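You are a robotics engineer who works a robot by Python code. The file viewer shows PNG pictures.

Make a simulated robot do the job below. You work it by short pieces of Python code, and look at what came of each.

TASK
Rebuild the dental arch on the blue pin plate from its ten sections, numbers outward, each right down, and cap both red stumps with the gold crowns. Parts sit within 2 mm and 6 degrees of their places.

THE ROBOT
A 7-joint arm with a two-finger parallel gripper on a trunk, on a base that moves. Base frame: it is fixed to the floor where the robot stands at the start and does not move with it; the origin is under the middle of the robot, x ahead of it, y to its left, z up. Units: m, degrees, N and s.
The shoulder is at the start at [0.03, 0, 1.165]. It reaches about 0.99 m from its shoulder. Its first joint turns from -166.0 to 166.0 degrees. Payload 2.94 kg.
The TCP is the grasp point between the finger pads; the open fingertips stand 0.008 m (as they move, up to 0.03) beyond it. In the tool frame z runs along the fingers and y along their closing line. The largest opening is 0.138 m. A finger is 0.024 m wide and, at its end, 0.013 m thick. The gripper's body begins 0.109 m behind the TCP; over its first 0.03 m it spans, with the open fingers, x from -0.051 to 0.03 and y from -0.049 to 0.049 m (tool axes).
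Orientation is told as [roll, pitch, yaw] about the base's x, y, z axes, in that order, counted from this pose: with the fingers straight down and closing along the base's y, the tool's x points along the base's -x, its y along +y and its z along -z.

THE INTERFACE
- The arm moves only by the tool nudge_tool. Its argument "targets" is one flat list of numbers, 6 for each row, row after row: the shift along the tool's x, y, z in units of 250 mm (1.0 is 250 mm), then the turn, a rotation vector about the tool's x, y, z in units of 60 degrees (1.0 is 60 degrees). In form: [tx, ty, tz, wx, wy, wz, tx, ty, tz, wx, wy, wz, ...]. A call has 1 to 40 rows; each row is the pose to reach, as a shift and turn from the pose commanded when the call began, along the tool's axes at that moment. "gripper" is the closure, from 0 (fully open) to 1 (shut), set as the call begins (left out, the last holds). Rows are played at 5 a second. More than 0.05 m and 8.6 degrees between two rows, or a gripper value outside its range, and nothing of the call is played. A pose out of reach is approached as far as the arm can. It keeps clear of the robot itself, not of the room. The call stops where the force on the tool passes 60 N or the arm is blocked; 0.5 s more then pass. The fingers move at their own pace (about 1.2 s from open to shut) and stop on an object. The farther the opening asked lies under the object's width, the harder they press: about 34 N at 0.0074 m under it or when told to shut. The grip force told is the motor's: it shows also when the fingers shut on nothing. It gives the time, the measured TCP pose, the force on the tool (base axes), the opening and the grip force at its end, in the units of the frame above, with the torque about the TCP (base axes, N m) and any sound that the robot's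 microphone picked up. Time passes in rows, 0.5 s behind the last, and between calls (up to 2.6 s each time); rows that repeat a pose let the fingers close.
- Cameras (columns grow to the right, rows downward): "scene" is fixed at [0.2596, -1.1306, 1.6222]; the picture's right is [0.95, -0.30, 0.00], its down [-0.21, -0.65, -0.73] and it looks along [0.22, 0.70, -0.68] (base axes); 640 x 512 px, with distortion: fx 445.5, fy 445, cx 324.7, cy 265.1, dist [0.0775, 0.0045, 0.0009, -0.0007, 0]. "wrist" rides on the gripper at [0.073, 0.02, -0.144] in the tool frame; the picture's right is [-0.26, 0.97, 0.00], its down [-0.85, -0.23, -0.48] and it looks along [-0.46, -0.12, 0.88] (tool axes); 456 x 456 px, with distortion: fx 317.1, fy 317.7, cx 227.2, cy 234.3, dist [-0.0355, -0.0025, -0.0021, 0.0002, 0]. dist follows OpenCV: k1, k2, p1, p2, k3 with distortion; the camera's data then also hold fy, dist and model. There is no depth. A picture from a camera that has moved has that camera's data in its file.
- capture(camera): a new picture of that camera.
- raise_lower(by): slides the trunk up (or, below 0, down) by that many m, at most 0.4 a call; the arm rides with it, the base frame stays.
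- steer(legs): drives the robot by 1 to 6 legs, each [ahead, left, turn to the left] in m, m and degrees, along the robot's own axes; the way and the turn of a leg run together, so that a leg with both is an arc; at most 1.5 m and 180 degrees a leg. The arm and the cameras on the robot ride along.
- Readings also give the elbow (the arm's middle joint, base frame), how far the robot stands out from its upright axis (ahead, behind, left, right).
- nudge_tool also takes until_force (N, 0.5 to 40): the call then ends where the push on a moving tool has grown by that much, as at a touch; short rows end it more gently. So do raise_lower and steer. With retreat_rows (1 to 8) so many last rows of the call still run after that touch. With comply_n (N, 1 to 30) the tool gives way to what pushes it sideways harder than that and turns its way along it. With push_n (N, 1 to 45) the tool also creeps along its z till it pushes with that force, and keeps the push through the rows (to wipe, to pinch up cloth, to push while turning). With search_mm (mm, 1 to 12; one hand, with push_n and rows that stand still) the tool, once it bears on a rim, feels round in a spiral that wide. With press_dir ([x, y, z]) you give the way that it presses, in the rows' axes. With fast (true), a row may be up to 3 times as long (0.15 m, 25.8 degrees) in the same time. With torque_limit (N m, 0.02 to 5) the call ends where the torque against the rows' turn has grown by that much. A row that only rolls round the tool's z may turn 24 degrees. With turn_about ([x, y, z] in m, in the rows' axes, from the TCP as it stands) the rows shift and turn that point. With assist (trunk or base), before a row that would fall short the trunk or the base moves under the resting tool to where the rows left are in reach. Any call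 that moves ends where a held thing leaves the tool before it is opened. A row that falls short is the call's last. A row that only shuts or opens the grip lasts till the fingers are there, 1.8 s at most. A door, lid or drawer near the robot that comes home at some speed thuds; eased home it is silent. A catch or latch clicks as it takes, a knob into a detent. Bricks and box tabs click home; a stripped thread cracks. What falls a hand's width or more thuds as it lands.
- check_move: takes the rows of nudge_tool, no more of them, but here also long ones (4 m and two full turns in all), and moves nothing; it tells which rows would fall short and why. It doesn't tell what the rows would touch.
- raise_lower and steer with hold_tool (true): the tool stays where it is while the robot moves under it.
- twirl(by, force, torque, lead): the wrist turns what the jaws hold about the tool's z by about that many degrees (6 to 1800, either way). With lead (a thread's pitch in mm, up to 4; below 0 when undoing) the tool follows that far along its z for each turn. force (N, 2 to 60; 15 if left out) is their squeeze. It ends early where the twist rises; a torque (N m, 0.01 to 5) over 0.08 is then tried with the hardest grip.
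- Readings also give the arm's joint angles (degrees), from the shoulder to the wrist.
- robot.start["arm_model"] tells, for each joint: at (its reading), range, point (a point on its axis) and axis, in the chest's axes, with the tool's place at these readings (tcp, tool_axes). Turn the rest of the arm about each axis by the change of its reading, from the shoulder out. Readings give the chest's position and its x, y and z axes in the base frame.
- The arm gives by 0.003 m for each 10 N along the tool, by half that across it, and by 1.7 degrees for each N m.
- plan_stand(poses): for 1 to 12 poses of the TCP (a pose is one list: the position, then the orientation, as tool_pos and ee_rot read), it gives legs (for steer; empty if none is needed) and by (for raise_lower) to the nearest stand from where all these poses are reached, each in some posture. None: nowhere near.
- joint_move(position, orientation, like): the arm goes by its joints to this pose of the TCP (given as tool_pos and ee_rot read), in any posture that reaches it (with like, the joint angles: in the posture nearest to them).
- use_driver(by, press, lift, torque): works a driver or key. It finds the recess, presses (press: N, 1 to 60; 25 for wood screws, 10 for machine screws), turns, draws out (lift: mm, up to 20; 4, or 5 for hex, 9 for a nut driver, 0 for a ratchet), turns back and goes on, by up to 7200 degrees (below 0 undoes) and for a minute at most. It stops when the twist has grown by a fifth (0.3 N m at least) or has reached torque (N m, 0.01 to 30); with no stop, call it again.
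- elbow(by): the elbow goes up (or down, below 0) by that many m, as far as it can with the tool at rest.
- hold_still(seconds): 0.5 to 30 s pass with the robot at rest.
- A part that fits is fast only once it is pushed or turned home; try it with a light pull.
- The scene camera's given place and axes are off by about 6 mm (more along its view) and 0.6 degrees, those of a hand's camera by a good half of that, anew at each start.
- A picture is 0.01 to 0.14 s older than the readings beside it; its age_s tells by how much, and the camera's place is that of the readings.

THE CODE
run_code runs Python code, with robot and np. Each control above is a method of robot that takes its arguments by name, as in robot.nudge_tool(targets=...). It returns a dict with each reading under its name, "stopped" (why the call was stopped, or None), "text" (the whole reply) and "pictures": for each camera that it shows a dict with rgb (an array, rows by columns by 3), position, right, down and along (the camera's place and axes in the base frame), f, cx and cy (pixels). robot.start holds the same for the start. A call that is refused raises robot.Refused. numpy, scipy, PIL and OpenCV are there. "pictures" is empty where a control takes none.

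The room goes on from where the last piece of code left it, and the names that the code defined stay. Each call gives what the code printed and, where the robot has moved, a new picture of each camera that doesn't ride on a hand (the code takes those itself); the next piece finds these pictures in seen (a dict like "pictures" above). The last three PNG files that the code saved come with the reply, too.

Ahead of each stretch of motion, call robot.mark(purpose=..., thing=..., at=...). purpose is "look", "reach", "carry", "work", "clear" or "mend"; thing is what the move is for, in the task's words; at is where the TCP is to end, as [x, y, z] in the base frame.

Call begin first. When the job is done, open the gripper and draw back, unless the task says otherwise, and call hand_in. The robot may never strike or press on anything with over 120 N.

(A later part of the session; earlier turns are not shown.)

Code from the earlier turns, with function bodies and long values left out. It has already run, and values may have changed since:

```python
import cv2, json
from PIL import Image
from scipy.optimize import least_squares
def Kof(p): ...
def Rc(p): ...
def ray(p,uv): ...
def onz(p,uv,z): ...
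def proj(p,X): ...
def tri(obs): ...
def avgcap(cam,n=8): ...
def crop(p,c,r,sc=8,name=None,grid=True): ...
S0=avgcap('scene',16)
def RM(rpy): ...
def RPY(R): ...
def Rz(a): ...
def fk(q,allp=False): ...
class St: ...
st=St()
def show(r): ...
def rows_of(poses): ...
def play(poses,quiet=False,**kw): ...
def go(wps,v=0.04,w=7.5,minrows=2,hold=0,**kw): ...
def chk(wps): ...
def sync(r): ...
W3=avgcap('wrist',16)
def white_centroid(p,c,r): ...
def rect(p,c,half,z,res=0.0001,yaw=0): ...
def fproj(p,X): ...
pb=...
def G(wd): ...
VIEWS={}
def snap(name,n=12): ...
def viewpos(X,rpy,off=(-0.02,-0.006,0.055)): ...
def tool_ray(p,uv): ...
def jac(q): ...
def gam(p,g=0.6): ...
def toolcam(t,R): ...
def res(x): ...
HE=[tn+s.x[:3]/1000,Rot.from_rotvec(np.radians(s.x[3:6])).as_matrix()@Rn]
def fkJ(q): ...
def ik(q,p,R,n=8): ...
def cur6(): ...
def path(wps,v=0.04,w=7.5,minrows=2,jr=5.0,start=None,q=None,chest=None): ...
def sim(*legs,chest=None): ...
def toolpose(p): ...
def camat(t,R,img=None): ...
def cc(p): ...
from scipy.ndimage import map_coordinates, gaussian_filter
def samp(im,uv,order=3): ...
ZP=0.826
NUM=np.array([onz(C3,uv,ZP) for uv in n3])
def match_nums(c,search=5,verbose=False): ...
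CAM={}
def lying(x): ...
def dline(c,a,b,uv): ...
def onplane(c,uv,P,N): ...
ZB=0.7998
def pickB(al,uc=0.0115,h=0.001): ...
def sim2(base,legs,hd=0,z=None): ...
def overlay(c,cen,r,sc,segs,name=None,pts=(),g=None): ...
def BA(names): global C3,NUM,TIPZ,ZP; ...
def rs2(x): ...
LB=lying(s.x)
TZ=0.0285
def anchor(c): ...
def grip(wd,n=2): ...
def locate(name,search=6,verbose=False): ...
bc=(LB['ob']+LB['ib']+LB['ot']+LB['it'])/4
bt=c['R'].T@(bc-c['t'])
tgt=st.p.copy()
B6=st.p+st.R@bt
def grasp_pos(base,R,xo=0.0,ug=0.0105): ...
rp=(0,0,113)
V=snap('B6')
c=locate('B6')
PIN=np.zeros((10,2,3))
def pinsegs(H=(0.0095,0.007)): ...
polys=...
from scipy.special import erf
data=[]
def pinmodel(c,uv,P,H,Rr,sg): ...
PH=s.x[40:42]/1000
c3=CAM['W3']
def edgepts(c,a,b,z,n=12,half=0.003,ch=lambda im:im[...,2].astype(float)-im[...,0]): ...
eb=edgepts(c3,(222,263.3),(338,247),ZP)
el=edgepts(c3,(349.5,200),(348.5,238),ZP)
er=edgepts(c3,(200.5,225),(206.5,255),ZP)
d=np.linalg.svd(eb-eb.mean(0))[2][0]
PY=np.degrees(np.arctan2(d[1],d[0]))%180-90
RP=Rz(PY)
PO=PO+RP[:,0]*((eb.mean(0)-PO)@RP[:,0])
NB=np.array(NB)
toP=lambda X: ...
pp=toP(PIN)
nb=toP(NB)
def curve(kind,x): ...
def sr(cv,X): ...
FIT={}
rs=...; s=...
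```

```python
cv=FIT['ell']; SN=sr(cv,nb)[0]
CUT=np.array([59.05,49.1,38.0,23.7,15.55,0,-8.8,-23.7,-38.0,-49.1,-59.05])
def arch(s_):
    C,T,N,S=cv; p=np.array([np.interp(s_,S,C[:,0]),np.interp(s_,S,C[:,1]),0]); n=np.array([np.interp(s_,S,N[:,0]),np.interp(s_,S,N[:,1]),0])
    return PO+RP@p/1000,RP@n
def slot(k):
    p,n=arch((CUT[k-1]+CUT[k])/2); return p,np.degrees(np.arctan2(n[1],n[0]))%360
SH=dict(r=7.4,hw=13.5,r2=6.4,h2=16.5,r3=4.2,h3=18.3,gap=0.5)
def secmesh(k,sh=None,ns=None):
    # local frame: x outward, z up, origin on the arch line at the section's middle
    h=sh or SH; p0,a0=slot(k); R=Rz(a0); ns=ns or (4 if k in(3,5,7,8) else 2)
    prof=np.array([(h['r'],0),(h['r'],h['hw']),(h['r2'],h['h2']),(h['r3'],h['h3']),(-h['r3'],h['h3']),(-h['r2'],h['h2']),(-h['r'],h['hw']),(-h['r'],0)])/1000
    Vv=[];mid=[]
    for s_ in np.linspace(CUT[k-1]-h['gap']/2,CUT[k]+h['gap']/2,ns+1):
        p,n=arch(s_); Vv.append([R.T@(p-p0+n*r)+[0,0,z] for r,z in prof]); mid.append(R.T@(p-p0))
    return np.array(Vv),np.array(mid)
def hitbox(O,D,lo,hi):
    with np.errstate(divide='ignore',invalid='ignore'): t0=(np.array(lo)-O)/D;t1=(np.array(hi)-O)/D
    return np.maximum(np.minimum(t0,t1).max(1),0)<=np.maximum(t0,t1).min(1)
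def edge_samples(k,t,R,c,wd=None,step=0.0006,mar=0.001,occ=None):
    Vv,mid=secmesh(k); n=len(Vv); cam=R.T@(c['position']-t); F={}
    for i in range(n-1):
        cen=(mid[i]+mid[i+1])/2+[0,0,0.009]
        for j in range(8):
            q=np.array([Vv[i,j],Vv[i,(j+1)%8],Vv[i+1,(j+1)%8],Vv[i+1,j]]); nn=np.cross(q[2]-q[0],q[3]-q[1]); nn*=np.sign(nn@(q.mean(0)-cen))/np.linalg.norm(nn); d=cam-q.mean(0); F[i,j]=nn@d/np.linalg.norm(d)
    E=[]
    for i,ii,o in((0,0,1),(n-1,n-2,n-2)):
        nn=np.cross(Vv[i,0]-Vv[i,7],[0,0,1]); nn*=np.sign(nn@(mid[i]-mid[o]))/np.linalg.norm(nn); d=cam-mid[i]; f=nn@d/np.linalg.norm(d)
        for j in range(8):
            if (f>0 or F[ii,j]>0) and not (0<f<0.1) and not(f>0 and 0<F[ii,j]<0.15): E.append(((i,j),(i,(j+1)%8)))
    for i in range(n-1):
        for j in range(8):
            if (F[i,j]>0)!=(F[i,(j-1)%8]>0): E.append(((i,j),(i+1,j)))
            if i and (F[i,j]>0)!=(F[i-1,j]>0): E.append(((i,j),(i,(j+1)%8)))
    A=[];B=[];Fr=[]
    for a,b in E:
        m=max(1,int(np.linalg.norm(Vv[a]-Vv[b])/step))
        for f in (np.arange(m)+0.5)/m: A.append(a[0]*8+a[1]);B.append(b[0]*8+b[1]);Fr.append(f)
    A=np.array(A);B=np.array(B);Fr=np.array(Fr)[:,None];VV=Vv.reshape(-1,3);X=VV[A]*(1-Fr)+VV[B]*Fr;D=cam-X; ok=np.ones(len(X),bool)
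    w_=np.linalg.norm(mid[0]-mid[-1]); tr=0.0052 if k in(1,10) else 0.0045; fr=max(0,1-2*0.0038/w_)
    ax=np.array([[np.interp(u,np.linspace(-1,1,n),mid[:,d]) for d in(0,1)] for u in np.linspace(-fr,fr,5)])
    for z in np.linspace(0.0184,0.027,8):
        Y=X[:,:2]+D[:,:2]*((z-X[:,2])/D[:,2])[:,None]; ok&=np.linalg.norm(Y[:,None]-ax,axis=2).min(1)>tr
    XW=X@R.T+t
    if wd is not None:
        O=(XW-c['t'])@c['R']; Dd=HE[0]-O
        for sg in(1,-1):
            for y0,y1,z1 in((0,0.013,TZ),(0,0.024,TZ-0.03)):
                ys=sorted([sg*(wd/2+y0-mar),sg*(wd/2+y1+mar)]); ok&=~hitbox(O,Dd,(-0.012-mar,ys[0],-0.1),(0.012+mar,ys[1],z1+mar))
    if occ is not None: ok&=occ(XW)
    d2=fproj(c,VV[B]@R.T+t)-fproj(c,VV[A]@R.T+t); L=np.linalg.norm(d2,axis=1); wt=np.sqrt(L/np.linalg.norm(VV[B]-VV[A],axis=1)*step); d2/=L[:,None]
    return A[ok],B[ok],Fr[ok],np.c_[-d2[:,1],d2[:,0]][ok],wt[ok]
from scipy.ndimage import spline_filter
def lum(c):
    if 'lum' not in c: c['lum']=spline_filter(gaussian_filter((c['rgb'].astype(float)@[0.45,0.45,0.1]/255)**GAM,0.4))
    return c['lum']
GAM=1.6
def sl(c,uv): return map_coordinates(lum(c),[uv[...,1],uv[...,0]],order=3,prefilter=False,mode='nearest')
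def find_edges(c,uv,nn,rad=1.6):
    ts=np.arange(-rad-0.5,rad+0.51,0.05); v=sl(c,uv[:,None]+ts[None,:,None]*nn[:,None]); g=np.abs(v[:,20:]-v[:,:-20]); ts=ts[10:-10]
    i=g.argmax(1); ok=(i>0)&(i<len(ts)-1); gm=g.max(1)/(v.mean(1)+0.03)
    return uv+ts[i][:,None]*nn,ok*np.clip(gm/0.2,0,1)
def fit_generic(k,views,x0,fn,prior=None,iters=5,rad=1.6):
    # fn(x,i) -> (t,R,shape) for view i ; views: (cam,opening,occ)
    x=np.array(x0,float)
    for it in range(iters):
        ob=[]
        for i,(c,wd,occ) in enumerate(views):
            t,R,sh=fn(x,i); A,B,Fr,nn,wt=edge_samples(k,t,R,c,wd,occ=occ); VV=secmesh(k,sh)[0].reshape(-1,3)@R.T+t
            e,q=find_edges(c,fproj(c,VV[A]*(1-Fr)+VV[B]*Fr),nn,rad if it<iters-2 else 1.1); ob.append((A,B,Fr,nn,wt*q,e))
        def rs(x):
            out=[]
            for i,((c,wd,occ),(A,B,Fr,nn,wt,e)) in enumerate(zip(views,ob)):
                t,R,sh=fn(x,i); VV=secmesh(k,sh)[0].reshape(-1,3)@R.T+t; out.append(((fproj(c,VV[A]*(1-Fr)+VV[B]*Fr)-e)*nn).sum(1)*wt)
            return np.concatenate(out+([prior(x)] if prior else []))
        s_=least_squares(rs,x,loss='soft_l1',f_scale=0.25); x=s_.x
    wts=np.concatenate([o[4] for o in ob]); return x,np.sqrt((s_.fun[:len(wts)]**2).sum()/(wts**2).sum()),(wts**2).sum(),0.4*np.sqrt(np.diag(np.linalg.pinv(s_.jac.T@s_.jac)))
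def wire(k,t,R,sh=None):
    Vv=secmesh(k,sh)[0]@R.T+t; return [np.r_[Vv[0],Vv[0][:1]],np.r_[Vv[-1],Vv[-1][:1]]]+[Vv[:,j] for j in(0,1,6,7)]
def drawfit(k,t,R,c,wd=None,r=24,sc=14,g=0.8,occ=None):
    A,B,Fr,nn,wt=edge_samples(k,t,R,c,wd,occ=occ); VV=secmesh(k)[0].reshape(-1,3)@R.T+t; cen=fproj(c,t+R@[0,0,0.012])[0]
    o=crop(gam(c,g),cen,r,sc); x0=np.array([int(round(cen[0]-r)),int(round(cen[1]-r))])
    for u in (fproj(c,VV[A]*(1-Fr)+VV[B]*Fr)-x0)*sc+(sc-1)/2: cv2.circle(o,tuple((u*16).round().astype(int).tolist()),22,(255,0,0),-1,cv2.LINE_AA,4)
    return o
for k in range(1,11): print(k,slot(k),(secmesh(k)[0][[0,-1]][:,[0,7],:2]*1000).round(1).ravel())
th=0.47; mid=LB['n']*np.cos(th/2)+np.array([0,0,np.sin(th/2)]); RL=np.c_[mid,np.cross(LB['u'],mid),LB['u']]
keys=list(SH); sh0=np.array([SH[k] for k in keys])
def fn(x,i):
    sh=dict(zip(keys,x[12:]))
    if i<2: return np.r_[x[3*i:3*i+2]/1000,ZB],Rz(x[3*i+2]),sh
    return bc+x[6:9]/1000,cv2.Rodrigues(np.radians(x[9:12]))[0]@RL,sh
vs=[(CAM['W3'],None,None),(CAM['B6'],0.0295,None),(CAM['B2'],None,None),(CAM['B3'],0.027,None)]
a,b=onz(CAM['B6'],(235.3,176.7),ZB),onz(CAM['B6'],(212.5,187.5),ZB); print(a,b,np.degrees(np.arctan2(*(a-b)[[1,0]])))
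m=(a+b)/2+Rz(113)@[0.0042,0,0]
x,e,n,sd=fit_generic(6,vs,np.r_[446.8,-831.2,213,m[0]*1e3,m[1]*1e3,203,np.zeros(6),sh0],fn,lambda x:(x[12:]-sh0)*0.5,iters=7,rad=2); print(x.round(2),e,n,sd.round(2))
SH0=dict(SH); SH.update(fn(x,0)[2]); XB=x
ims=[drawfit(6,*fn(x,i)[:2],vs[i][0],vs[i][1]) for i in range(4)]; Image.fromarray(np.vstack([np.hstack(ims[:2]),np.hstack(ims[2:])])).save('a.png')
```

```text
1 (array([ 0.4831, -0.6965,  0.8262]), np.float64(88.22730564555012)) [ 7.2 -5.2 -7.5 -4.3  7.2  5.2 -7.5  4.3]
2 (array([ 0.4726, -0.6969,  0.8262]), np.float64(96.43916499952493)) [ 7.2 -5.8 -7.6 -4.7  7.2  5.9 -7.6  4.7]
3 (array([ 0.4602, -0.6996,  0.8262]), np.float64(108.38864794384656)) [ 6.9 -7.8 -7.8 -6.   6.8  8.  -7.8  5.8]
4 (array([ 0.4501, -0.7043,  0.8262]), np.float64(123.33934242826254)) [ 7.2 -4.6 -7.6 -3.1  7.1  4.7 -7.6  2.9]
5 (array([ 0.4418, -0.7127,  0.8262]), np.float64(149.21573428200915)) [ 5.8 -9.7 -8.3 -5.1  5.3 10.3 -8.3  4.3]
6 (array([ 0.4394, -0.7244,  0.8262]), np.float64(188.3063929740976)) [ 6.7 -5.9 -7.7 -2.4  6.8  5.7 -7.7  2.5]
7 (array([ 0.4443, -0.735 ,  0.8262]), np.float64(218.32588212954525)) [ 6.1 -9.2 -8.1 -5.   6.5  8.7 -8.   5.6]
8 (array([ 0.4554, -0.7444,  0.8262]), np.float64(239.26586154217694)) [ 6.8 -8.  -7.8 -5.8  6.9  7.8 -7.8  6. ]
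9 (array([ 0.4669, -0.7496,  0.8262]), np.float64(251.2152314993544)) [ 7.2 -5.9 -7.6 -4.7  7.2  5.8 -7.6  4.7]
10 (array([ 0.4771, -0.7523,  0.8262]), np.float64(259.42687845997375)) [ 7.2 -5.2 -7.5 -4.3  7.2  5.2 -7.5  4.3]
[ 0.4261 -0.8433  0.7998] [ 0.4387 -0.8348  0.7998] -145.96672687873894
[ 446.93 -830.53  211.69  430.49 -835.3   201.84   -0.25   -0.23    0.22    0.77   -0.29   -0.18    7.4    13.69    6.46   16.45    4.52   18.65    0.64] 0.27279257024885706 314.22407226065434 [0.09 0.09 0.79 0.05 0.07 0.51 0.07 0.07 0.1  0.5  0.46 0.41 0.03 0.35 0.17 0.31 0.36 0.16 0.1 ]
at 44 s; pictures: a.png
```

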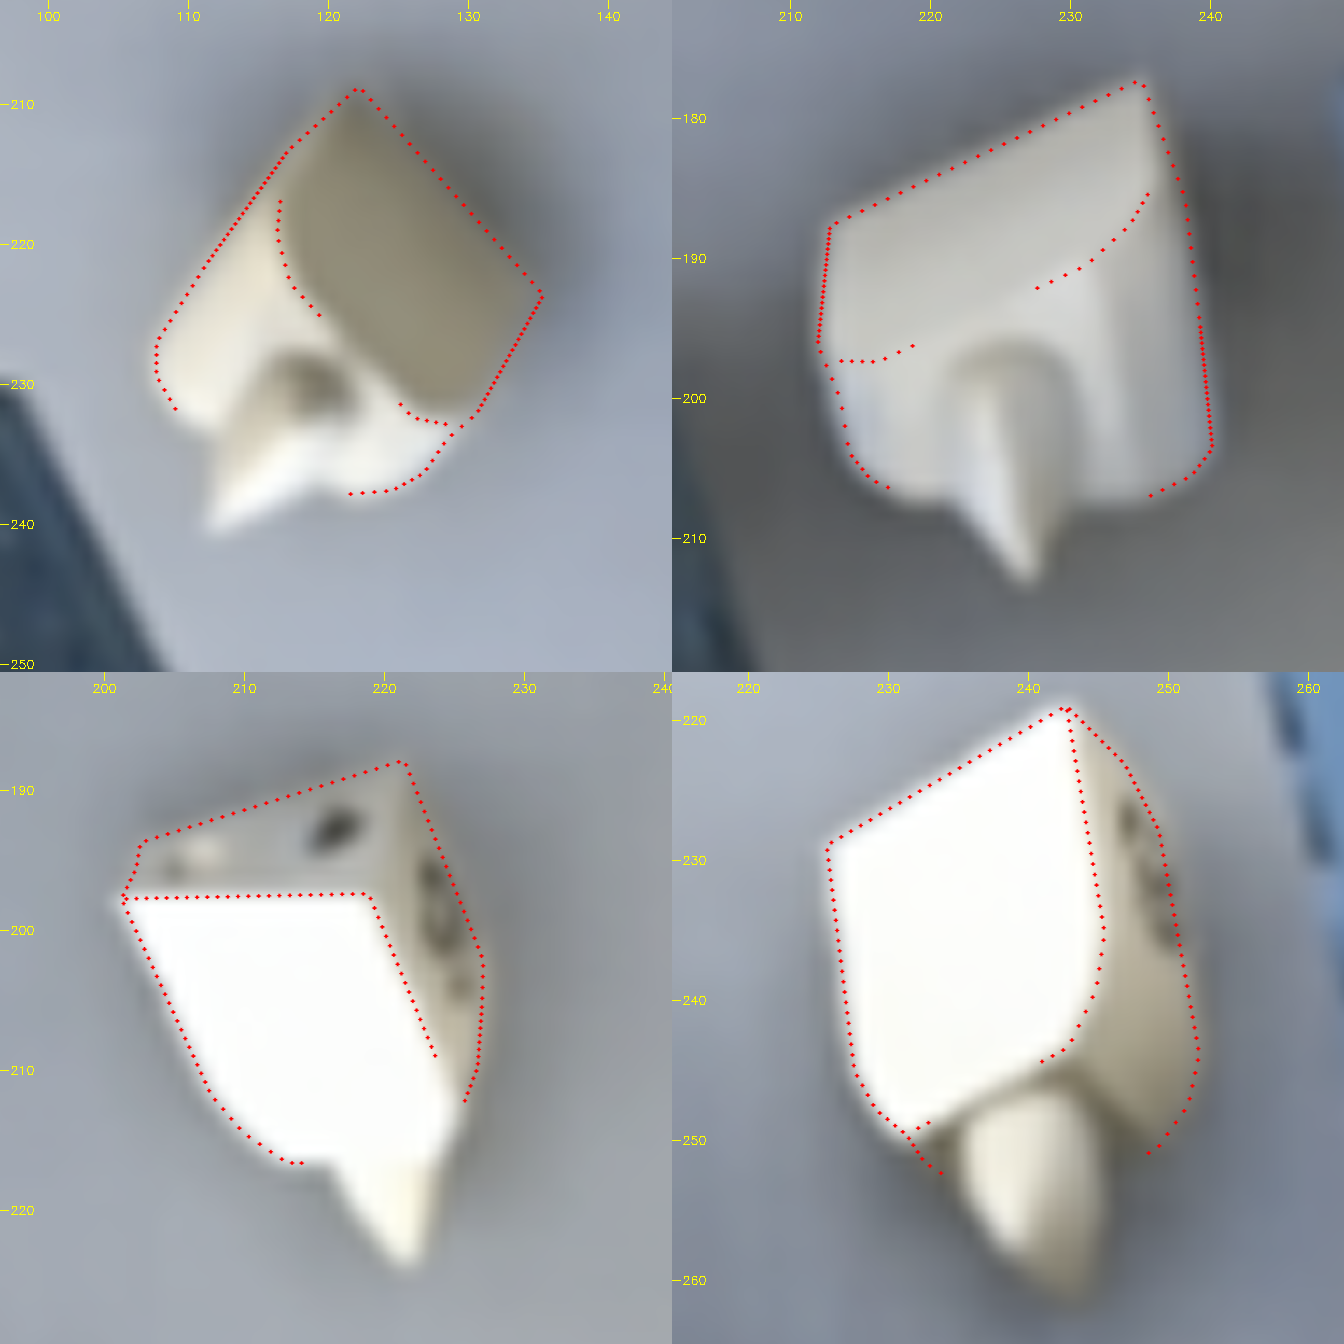

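```python
def clearance(k,xo,flip=False,wd=0.015,wd2=0.022,placed=()):
    # xo: the section's origin along tool x; tool y = outward (inward if flip)
    p,a=slot(k); R=RM((0,0,a-90+180*flip)); Vv=secmesh(k)[0]; yo=-(Vv[...,0].max()+Vv[...,0].min())/2*(-1 if flip else 1); t=p-R@[xo,yo,0]
    def dist(X):
        L=(X-t)@R; dx=np.abs(L[...,0])-0.012; ay=np.abs(L[...,1]); dy=np.maximum(wd/2-ay,ay-wd2/2-0.013)
        return np.where((dx<0)&(dy<0),np.maximum(dx,dy),np.hypot(np.maximum(dx,0),np.maximum(dy,0)))
    d=dist(PIN)-[0.0014,0.001]; print('pins near fingers',[(i+1,'oi'[j],round(d[i,j]*1e3,1)) for i in range(10) for j in(0,1) if d[i,j]<0.002 and i+1 not in placed and i+1!=k])
    for j in placed:
        pj,aj=slot(j); X=secmesh(j,ns=30)[0][:,[0,7]]@Rz(aj).T+pj; m=dist(X).min()
        if m<0.005: print(' section',j,round(m*1e3,2))
clearance(6,0.004)
anchor(CAM['B6']); t6,R6,_=fn(XB,1); print(st.R.T@(t6-st.p))
rp=(0,0,XB[5]-90); pg=grasp_pos(t6+R6@[-0.00015,0,0],RM(rp),0.0045,0.0095)
robot.mark(purpose='reach',thing='arch section 6',at=pg.tolist())
go([(pg,rp)],v=0.003); grip(0.008)
V=snap('B7'); c=locate('B7')
def fit_on(k,c,t0,a0,z,wd=None,occ=None,rad=1.6):
    fn=lambda x,i:(np.r_[x[:2]/1000,z],Rz(x[2]),SH)
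    x,e,n,sd=fit_generic(k,[(c,wd,occ)],[t0[0]*1e3,t0[1]*1e3,a0],fn,rad=rad); print('fit',x.round(2),'rms',round(e,2),'n',round(n),'sd',sd.round(2)); return np.r_[x[:2]/1000,z],x[2]
t,a=fit_on(6,c,t6,XB[5],ZB,st.r['gripper_width']); print(c['R'].T@(t-c['t']),a-90-RPY(c['R'])[2])
Image.fromarray(drawfit(6,t,Rz(a),c,0.015,30,15)).save('a.png')
```

```text
pins near fingers [(3, 'i', np.float64(1.4)), (4, 'i', np.float64(-1.8)), (5, 'i', np.float64(-1.0)), (7, 'i', np.float64(1.4))]
[ 0.0048 -0.0004  0.0402]
t 45.1 stop None pos [0.429, -0.8318, 0.8373] rot [0.0, 0.0, 111.9] F [-0.1, 0.0, -0.3] T [0.04, -0.01, 0.0] w 0.0297 gf 0.2 q [56.0, 69.2, 47.4, 95.2, -66.7, 48.5, -90.1] base [-0.0789, -0.6321, -0.2] chest [-0.0778, -0.6297, 1.2246]
   > joints allow a turn about the tool's z of: [350.0, -80.0]
   meas-cmd mm [ 0.  -0.7 -0.5]
t 46.0 stop None pos [0.4289, -0.8319, 0.8374] rot [-0.1, 0.0, 111.9] F [0.3, -0.7, -0.4] T [0.01, 0.03, -0.02] w 0.0154 gf 25.2 q [56.0, 69.2, 47.4, 95.2, -66.7, 48.5, -90.1] base [-0.0789, -0.6321, -0.2] chest [-0.0778, -0.6297, 1.2246]
   > mean force: [0.06, 0.11, -0.17]
   > joints allow a turn about the tool's z of: [350.0, -80.0]
   meas-cmd mm [-0.1 -0.8 -0.4]
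locate [4, 5, 6, 7] d [-0.51  0.32  0.26  0.01 -0.   -0.14] rms px 0.03
  true [ 0.4284 -0.8311  0.8375] [ -0.1   -0.04 111.8 ] true-cmd mm [-0.58  0.01 -0.28] deg [ 0.07 -0.08 -0.04]
fit [ 429.94 -835.42  202.04] rms 0.12 n 37 sd [0.12 0.08 0.58]
[0.0046 0.0002 0.0377] 0.2380114557445836
at 46 s; pictures: scene, a.png
```

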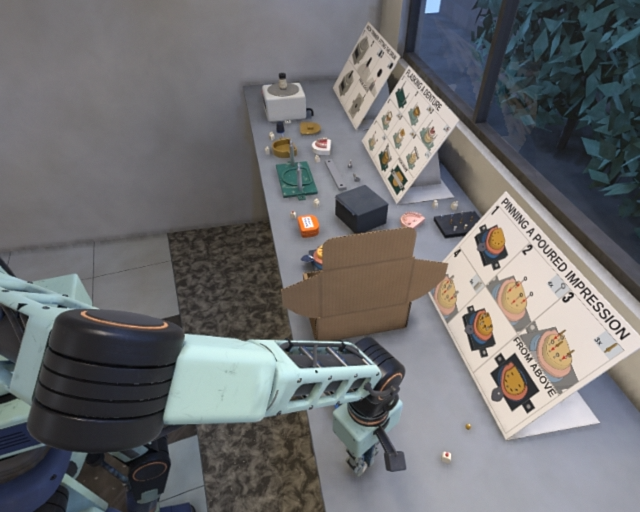

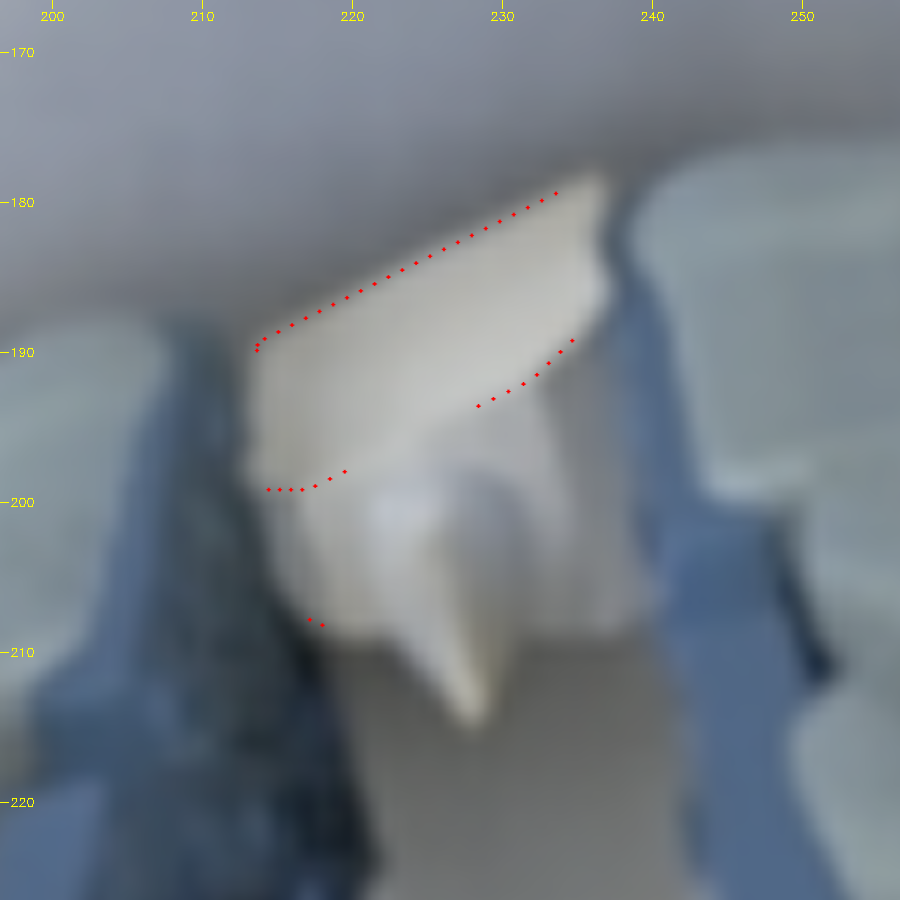

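```python
def set_held(k,c,t,a): st.k=k; st.ht=c['R'].T@(t-c['t']); st.hR=c['R'].T@Rz(a)
def place_pose(h,dxy=(0,0),da=0):
    p,a=slot(st.k); R=Rz(a+da)@st.hR.T; r=RPY(R); r[2]+=360*round((st.pyaw-r[2])/360)
    return p+[dxy[0],dxy[1],h]-R@st.ht,r
def held_err(c):
    p,a=slot(st.k); t=c['t']+c['R']@st.ht; R=c['R']@st.hR
    print('section vs place (out,tang,up) mm',(Rz(a).T@(t-p)*1000).round(2),'rot',np.degrees(cv2.Rodrigues(Rz(a).T@R)[0].ravel()).round(2)); return t,R
def hover_check(name):
    snap(name); c=locate(name); t,R=held_err(c); wd=st.r['gripper_width']
    fn=lambda x,i:(t+R@np.r_[x[:2]/1000,0],R@Rz(x[2]),SH)
    x,e,n,sd=fit_generic(st.k,[(c,wd,None)],[0.01,0.01,0.01],fn,lambda x:x*[1,0.3,0.2]); print('in-hand refit',x.round(2),round(e,2),round(n),sd.round(2))
    p,a=slot(st.k); Vv=secmesh(st.k)[0]@Rz(a).T+p
    o1=overlay(c,(228,200),90,4,[np.r_[Vv[:,0],Vv[::-1,7],Vv[:1,0]]]+pinsegs(PH)[2*st.k-2:2*st.k]); o2=drawfit(st.k,t,R,c,wd,30,12)
    Image.fromarray(np.hstack([o1,o2])).save('a.png'); st.refit=x; return c
set_held(6,c,t,a); st.pyaw=100
ph,rp=place_pose(0.0135)
robot.mark(purpose='carry',thing='arch section 6',at=place_pose(0)[0].tolist())
go([(st.p+[0,0.004,0.04],(0,0,111)),((0.433,-0.785,0.905),(0,0,105)),(ph+[0,-0.003,0.022],rp),(ph,rp)])
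c=hover_check('P6')
```

```text
t 48.5 stop None pos [0.4391, -0.7198, 0.8761] rot [-0.2, -0.3, 98.0] F [-0.1, -0.9, -0.3] T [-0.03, 0.01, 0.02] w 0.0154 gf 25.0 q [46.2, 62.6, 49.2, 102.0, -63.7, 48.2, -63.1] base [-0.0789, -0.6321, -0.2] chest [-0.0778, -0.6301, 1.2255]
   > joints allow a turn about the tool's z of: [330.0, -110.0]
   meas-cmd mm [ 0.2 -0.  -1.3]
locate [4, 7, 8, 9, 10] d [-1.27 -0.53  0.62 -0.01 -0.01  0.03] rms px 0.04
  true [ 0.4392 -0.7195  0.877 ] [-0.22 -0.26 98.05] true-cmd mm [ 0.32  0.22 -0.37] deg [ 0.24 -0.08 -0.01]
section vs place (out,tang,up) mm [-0.43 -0.32 13.12] rot [-0.22  0.12 -0.01]
in-hand refit [-0.02  0.03  0.09] 0.14 32 [0.16 0.06 0.59]
at 48 s; pictures: scene, a.png
```

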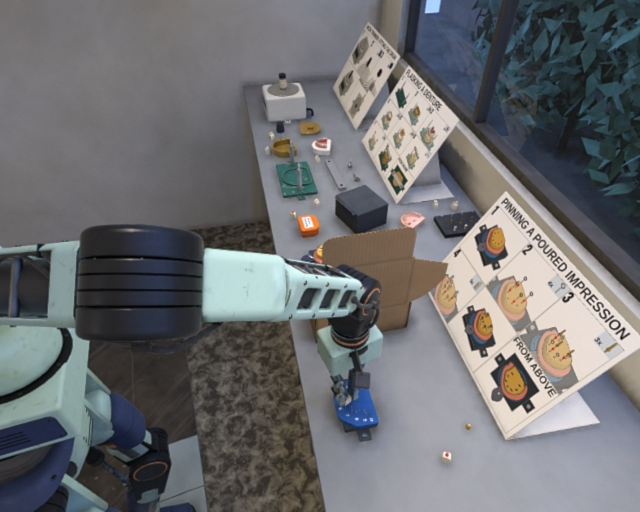

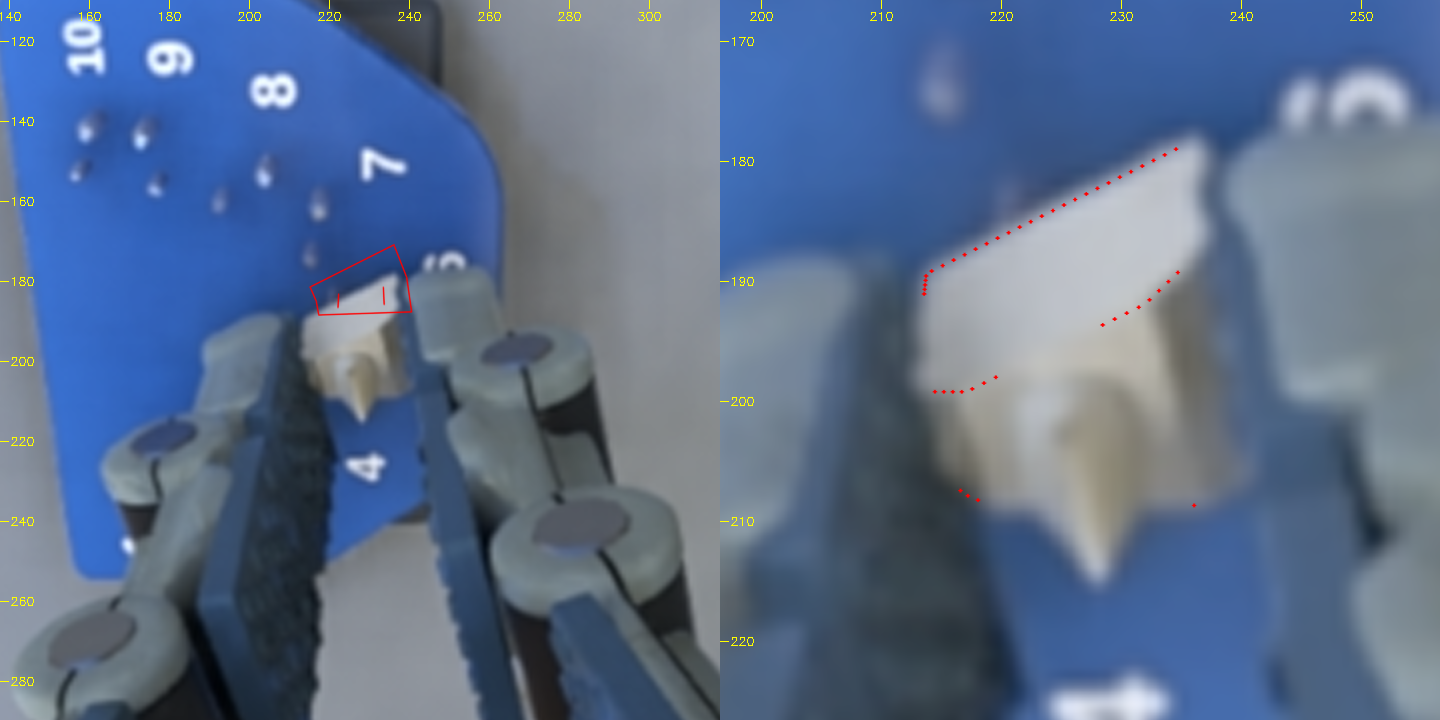

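```python
anchor(c)
robot.mark(purpose='carry',thing='arch section 6',at=place_pose(0)[0].tolist())
def hposes(hs,**kw): return [(lambda a:(a[0],RM(a[1])))(place_pose(h/1000,**kw)) for h in hs]
r=play(hposes([12,10.5,9,7.5,6,4.5,3,1.5,0,-1]),until_force=5)
c=hover_check('P6b')
```

```text
t 50.8 stop None pos [0.4387, -0.7196, 0.8638] rot [0.0, 0.2, 98.1] F [-0.3, 2.4, 2.3] T [0.09, -0.01, 0.01] w 0.0154 gf 24.8 q [45.1, 63.7, 47.6, 101.6, -64.9, 47.2, -62.3] base [-0.0789, -0.6321, -0.2] chest [-0.0779, -0.63, 1.2256]
   > joints allow a turn about the tool's z of: [330.0, -110.0]
   meas-cmd mm [-0.2  0.2  0.9]
locate [4, 7, 8, 9, 10] d [-0.21 -0.1  -0.02 -0.02 -0.   -0.01] rms px 0.03
  true [ 0.4386 -0.7201  0.8639] [-0.    0.19 98.1 ] true-cmd mm [-0.33 -0.33  1.  ] deg [-0.24  0.07  0.03]
section vs place (out,tang,up) mm [0.43 0.42 0.02] rot [ 0.23 -0.1   0.03]
in-hand refit [ 0.06 -0.   -0.23] 0.15 33 [0.13 0.06 0.58]
at 51 s; pictures: scene, a.png
```

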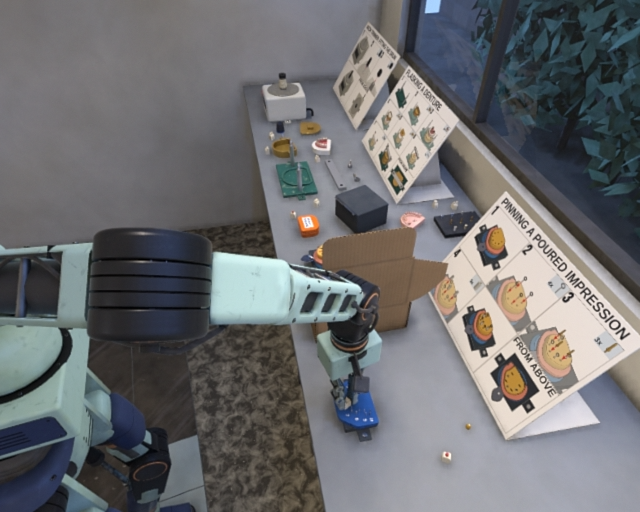

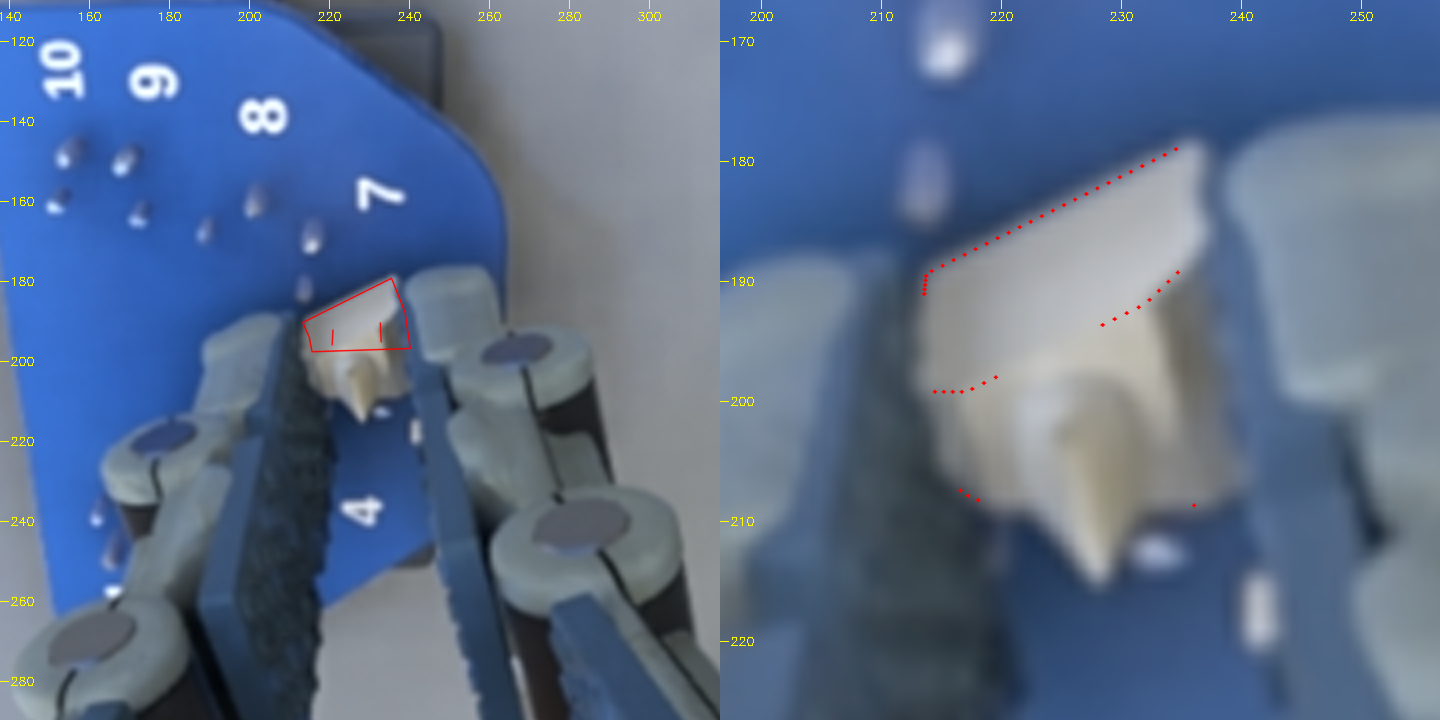

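```python
robot.mark(purpose='work',thing='arch section 6',at=place_pose(0)[0].tolist())
r=play(hposes([-2.5,-4,-4,-4],dxy=(0.0003,0.0004)))
c=hover_check('P6c')
```

```text
t 51.7 stop None pos [0.4387, -0.7196, 0.8637] rot [0.0, 0.3, 98.1] F [-0.9, 0.3, 10.2] T [-0.01, 0.04, 0.01] w 0.0154 gf 24.8 q [45.0, 63.8, 47.5, 101.4, -64.9, 47.2, -62.2] base [-0.0789, -0.6321, -0.2] chest [-0.0778, -0.6299, 1.2238]
   > mean force: [-0.86, 1.19, 9.55]
   > joints allow a turn about the tool's z of: [330.0, -110.0]
   meas-cmd mm [-0.5 -0.2  3.8]
locate [4, 7, 8, 9, 10] d [-0.2  -0.1   0.03 -0.01 -0.   -0.01] rms px 0.02
  true [ 0.4386 -0.7201  0.8639] [-0.01  0.28 98.09] true-cmd mm [-0.63 -0.7   4.  ] deg [-0.33  0.05  0.03]
section vs place (out,tang,up) mm [0.43 0.46 0.02] rot [ 0.32 -0.1   0.03]
in-hand refit [ 0.06 -0.01 -0.29] 0.16 33 [0.13 0.06 0.6 ]
at 52 s; pictures: scene, a.png
```

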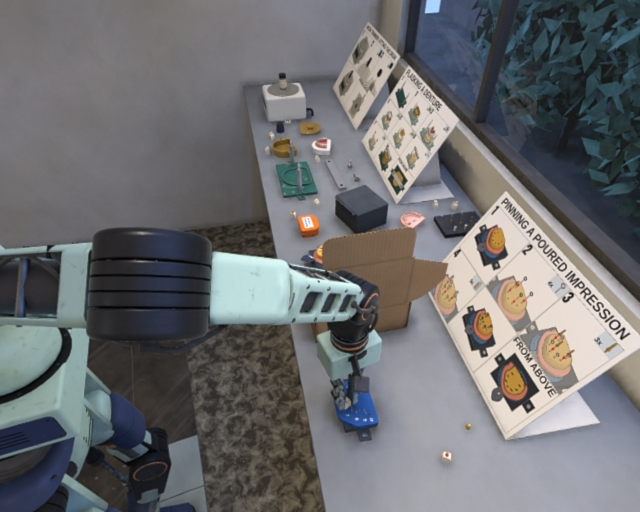

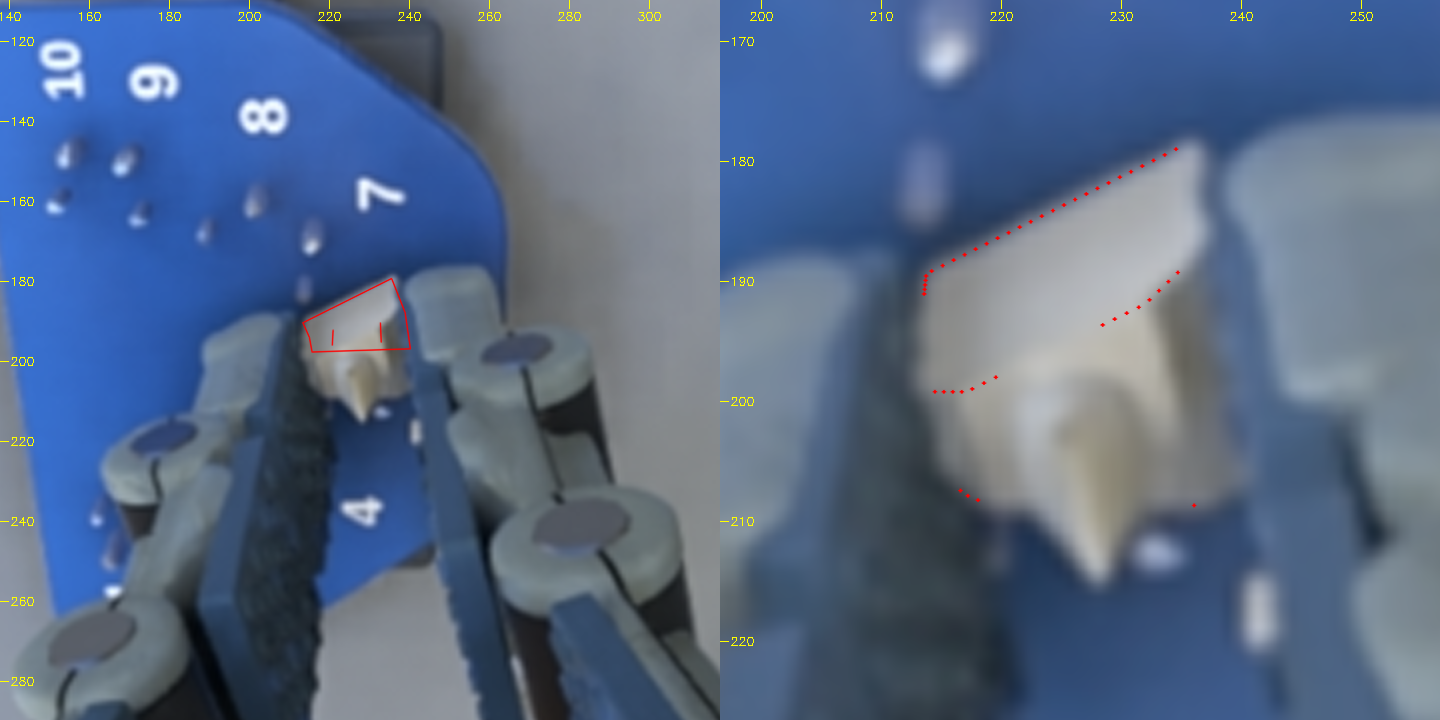

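```python
robot.mark(purpose='clear',thing='arch section 6',at=(st.p+[0,0,0.05]).tolist())
play(hposes([-0.5],dxy=(0.0003,0.0004)),quiet=True)
play(hposes([-0.5,-0.5,1,6,14,26,40],dxy=(0.0003,0.0004)),gripper=G(0.024))
V=snap('P6d'); c=locate('P6d'); p,a=slot(6); t,a2=fit_on(6,c,p,a,ZP,0.024); print(Rz(a).T@(t-p)*1e3,a2-a)
Image.fromarray(np.hstack([crop(V,(228,200),90,4),drawfit(6,t,Rz(a2),c,0.024,30,12)])).save('a.png')
print('leg foot',onz(CAM['W1'],(253,112),0),onz(CAM['W0'],(326,163),0),tri([(CAM['W1'],(253,112)),(CAM['W0'],(326,163))]),'leg2',onz(CAM['B3'],(360,223),0))
for z in(0.2,0.4,0.6): print(onz(CAM['W0'],(410,258),z))
a,b=onz(S0,(396,203.5),0.808),onz(S0,(361,140.5),0.808); e=(b-a)/np.linalg.norm(b-a); P2=[a,b,onplane(S0,(409,66),b,e),onplane(S0,(458.5,119.5),a,e)]; print(P2)
a,b=onz(S0,(506,439.5),0.808),onz(S0,(428,292),0.808); e=(b-a)/np.linalg.norm(b-a); print(a,b,onplane(S0,(506,191),b,e))
print(onz(CAM['W1'],(323,320.7),0.803),onz(CAM['W1'],(168.7,324),0.803),onz(CAM['W1'],(187.5,378),0.801),onz(CAM['W1'],(323.5,374),0.801),onz(CAM['W1'],(180,398.5),0.80),onz(CAM['W2'],(200,372.5),0.8))
a=onz(CAM['W1'],(323,320.7),0.803); print(onplane(CAM['W1'],(335,373),a,RP[:,1])); a=onz(CAM['W1'],(168.7,324),0.803); print(onplane(CAM['W1'],(168,403),a,RP[:,1]))
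```

```text
t 54.2 stop None pos [0.4403, -0.7207, 0.9028] rot [0.0, 0.2, 98.1] F [0.6, -0.2, 0.6] T [0.0, 0.03, 0.03] w 0.0242 gf 0.1 q [47.4, 60.0, 51.4, 102.8, -61.7, 50.5, -63.9] base [-0.0789, -0.6321, -0.2] chest [-0.0767, -0.6311, 1.226]
   > joints allow a turn about the tool's z of: [330.0, -110.0]
   meas-cmd mm [ 1.1 -1.3 -1.1]
locate [4, 5, 6, 7, 8, 9, 10] d [-1.9   0.8   1.37  0.01 -0.    0.02] rms px 0.05
  true [ 0.4386 -0.72    0.9046] [-0.01  0.16 98.09] true-cmd mm [-0.61 -0.63  0.7 ] deg [-0.21  0.07  0.02]
fit [ 439.18 -724.69  187.71] rms 0.24 n 67 sd [0.06 0.06 0.64]
[0.2692 0.3028 0.    ] -0.6012796512688112
leg foot [ 0.4716 -0.1295  0.    ] [ 0.4804 -0.1312  0.    ] (array([ 0.4715, -0.1328,  0.018 ]), [array([-0.5,  0.8]), array([ 0.6, -0.8])]) leg2 [ 0.3505 -1.4134  0.    ]
[0.8705 0.0969 0.2   ]
[ 0.7095 -0.0031  0.4   ]
[ 0.5484 -0.1032  0.6   ]
[array([ 0.8249, -0.0953,  0.808 ]), array([0.8684, 0.3232, 0.808 ]), array([1.0218, 0.3072, 1.0642]), array([ 0.9734, -0.1108,  1.066 ])]
[ 0.7016 -0.8529  0.808 ] [ 0.7421 -0.471   0.808 ] [ 0.8655 -0.4841  1.0899]
[ 0.8354 -0.1071  0.803 ] [ 0.7523 -0.4503  0.803 ] [ 0.9453 -0.4709  0.801 ] [ 1.0235 -0.1274  0.801 ] [ 1.0233 -0.5195  0.8   ] [ 0.9724 -1.0187  0.8   ]
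[ 0.893  -0.1132  0.8991]
[ 0.8357 -0.4592  0.9433]
at 54 s; pictures: scene, a.png
```

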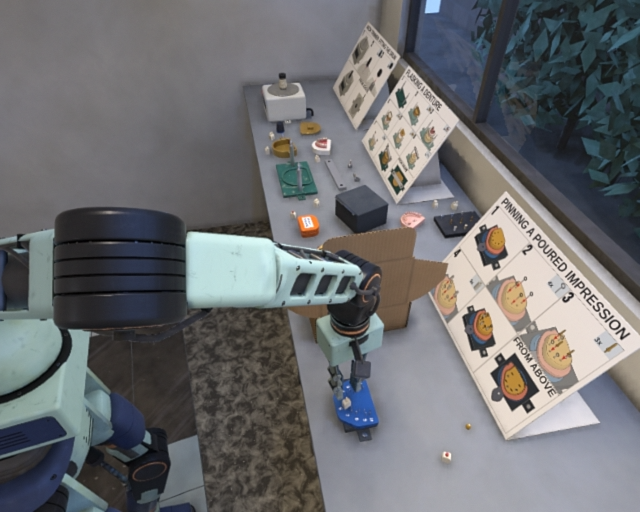

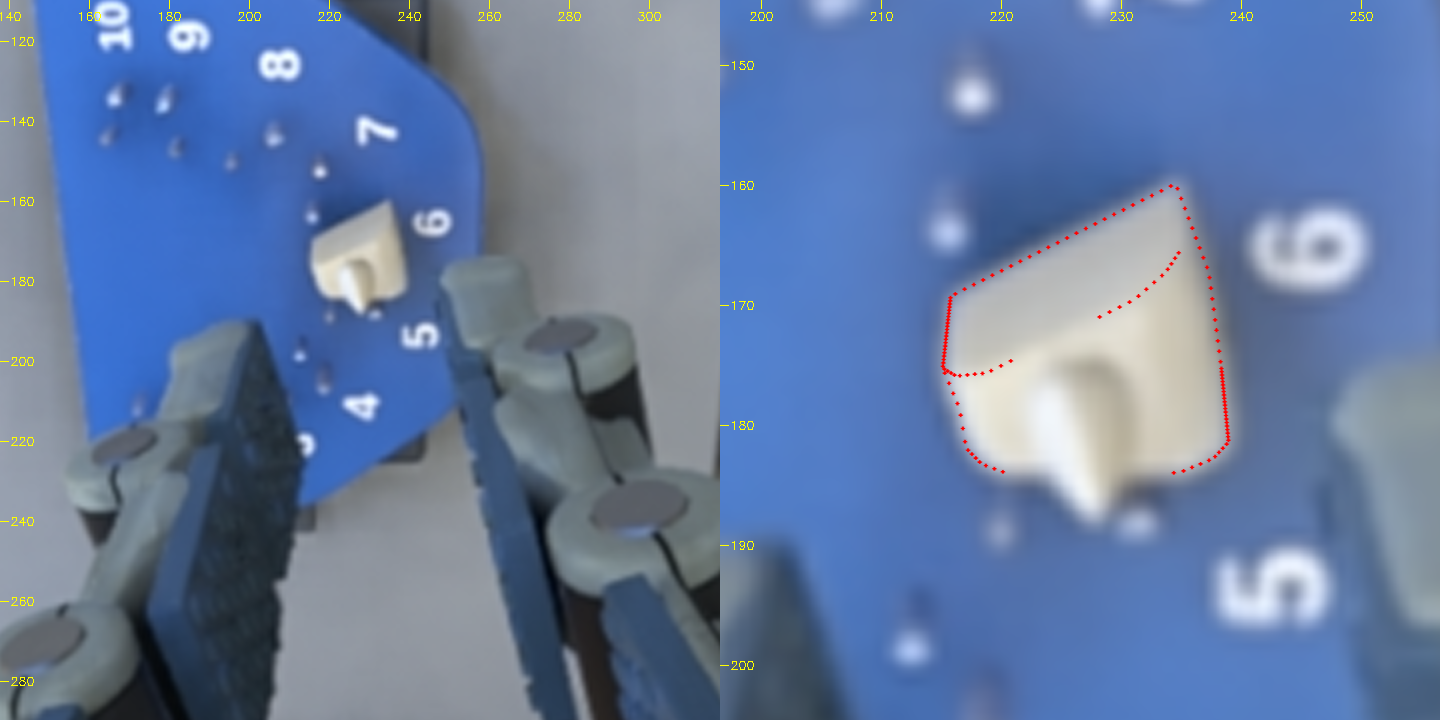

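```python
PLACED=[6]
def drive(x,y,h,**kw):
    x0,y0,h0=st.r['robot x, y, heading']; dh=h-h0; d=Rz(-(h0+dh/2))@[x-x0,y-y0,0]/np.sinc(dh/360)
    r=robot.steer(legs=[[float(d[0]),float(d[1]),float(dh)]],**kw); sync(r); st.stand+=1
    if not kw.get('hold_tool'): st.yaw+=dh
    return r
anchor(c)
l=[((0.425,-0.725,1.05),(0,0,60)),((0.40,-0.60,1.215),(0,0,10))]
l=[((0.425,-0.725,1.04),(0,0,65)),((0.40,-0.69,1.19),(0,0,30)),((0.385,-0.52,1.22),(0,0,10))]
sim(l)
robot.mark(purpose='reach',thing='next arch section, at the back of the bench',at=[0.70,-0.26,1.22])
go(l,gripper=G(0.11))
drive(0.235,-0.325,-6)
V=snap('V1',16); crop(V,(228,228),228,3,'w.png')
```

```text
17 rows q [ 36.  20.  63.  98. -19.  74.  21.] margin [106.  58.  83.  42. 102.  41. 108.] elbow [ 0.08 -0.69  1.56] err 0.0
t 58.2 stop None pos [0.3855, -0.5188, 1.2194] rot [0.0, 0.2, 10.0] F [-1.3, 1.2, -0.3] T [-0.01, 0.02, -0.03] w 0.1099 gf 0.1 q [34.2, 19.7, 61.1, 97.1, -18.0, 74.0, 20.4] base [-0.0789, -0.6321, -0.2] chest [-0.078, -0.6308, 1.2238]
   > joints allow a turn about the tool's z of: [160.0, -230.0]
   meas-cmd mm [ 0.5  1.2 -0.6]
t 61.5 stop None pos [0.7063, -0.2474, 1.2175] rot [-0.3, 0.1, 4.3] F [0.7, 0.5, 0.5] T [-0.03, 0.06, -0.02] w 0.1099 gf 0.0 q [34.2, 19.7, 61.1, 97.2, -18.0, 73.9, 20.4] base [0.235, -0.3155, -6.0] chest [0.2356, -0.3126, 1.2237]
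at 62 s; pictures: scene, w.png
```

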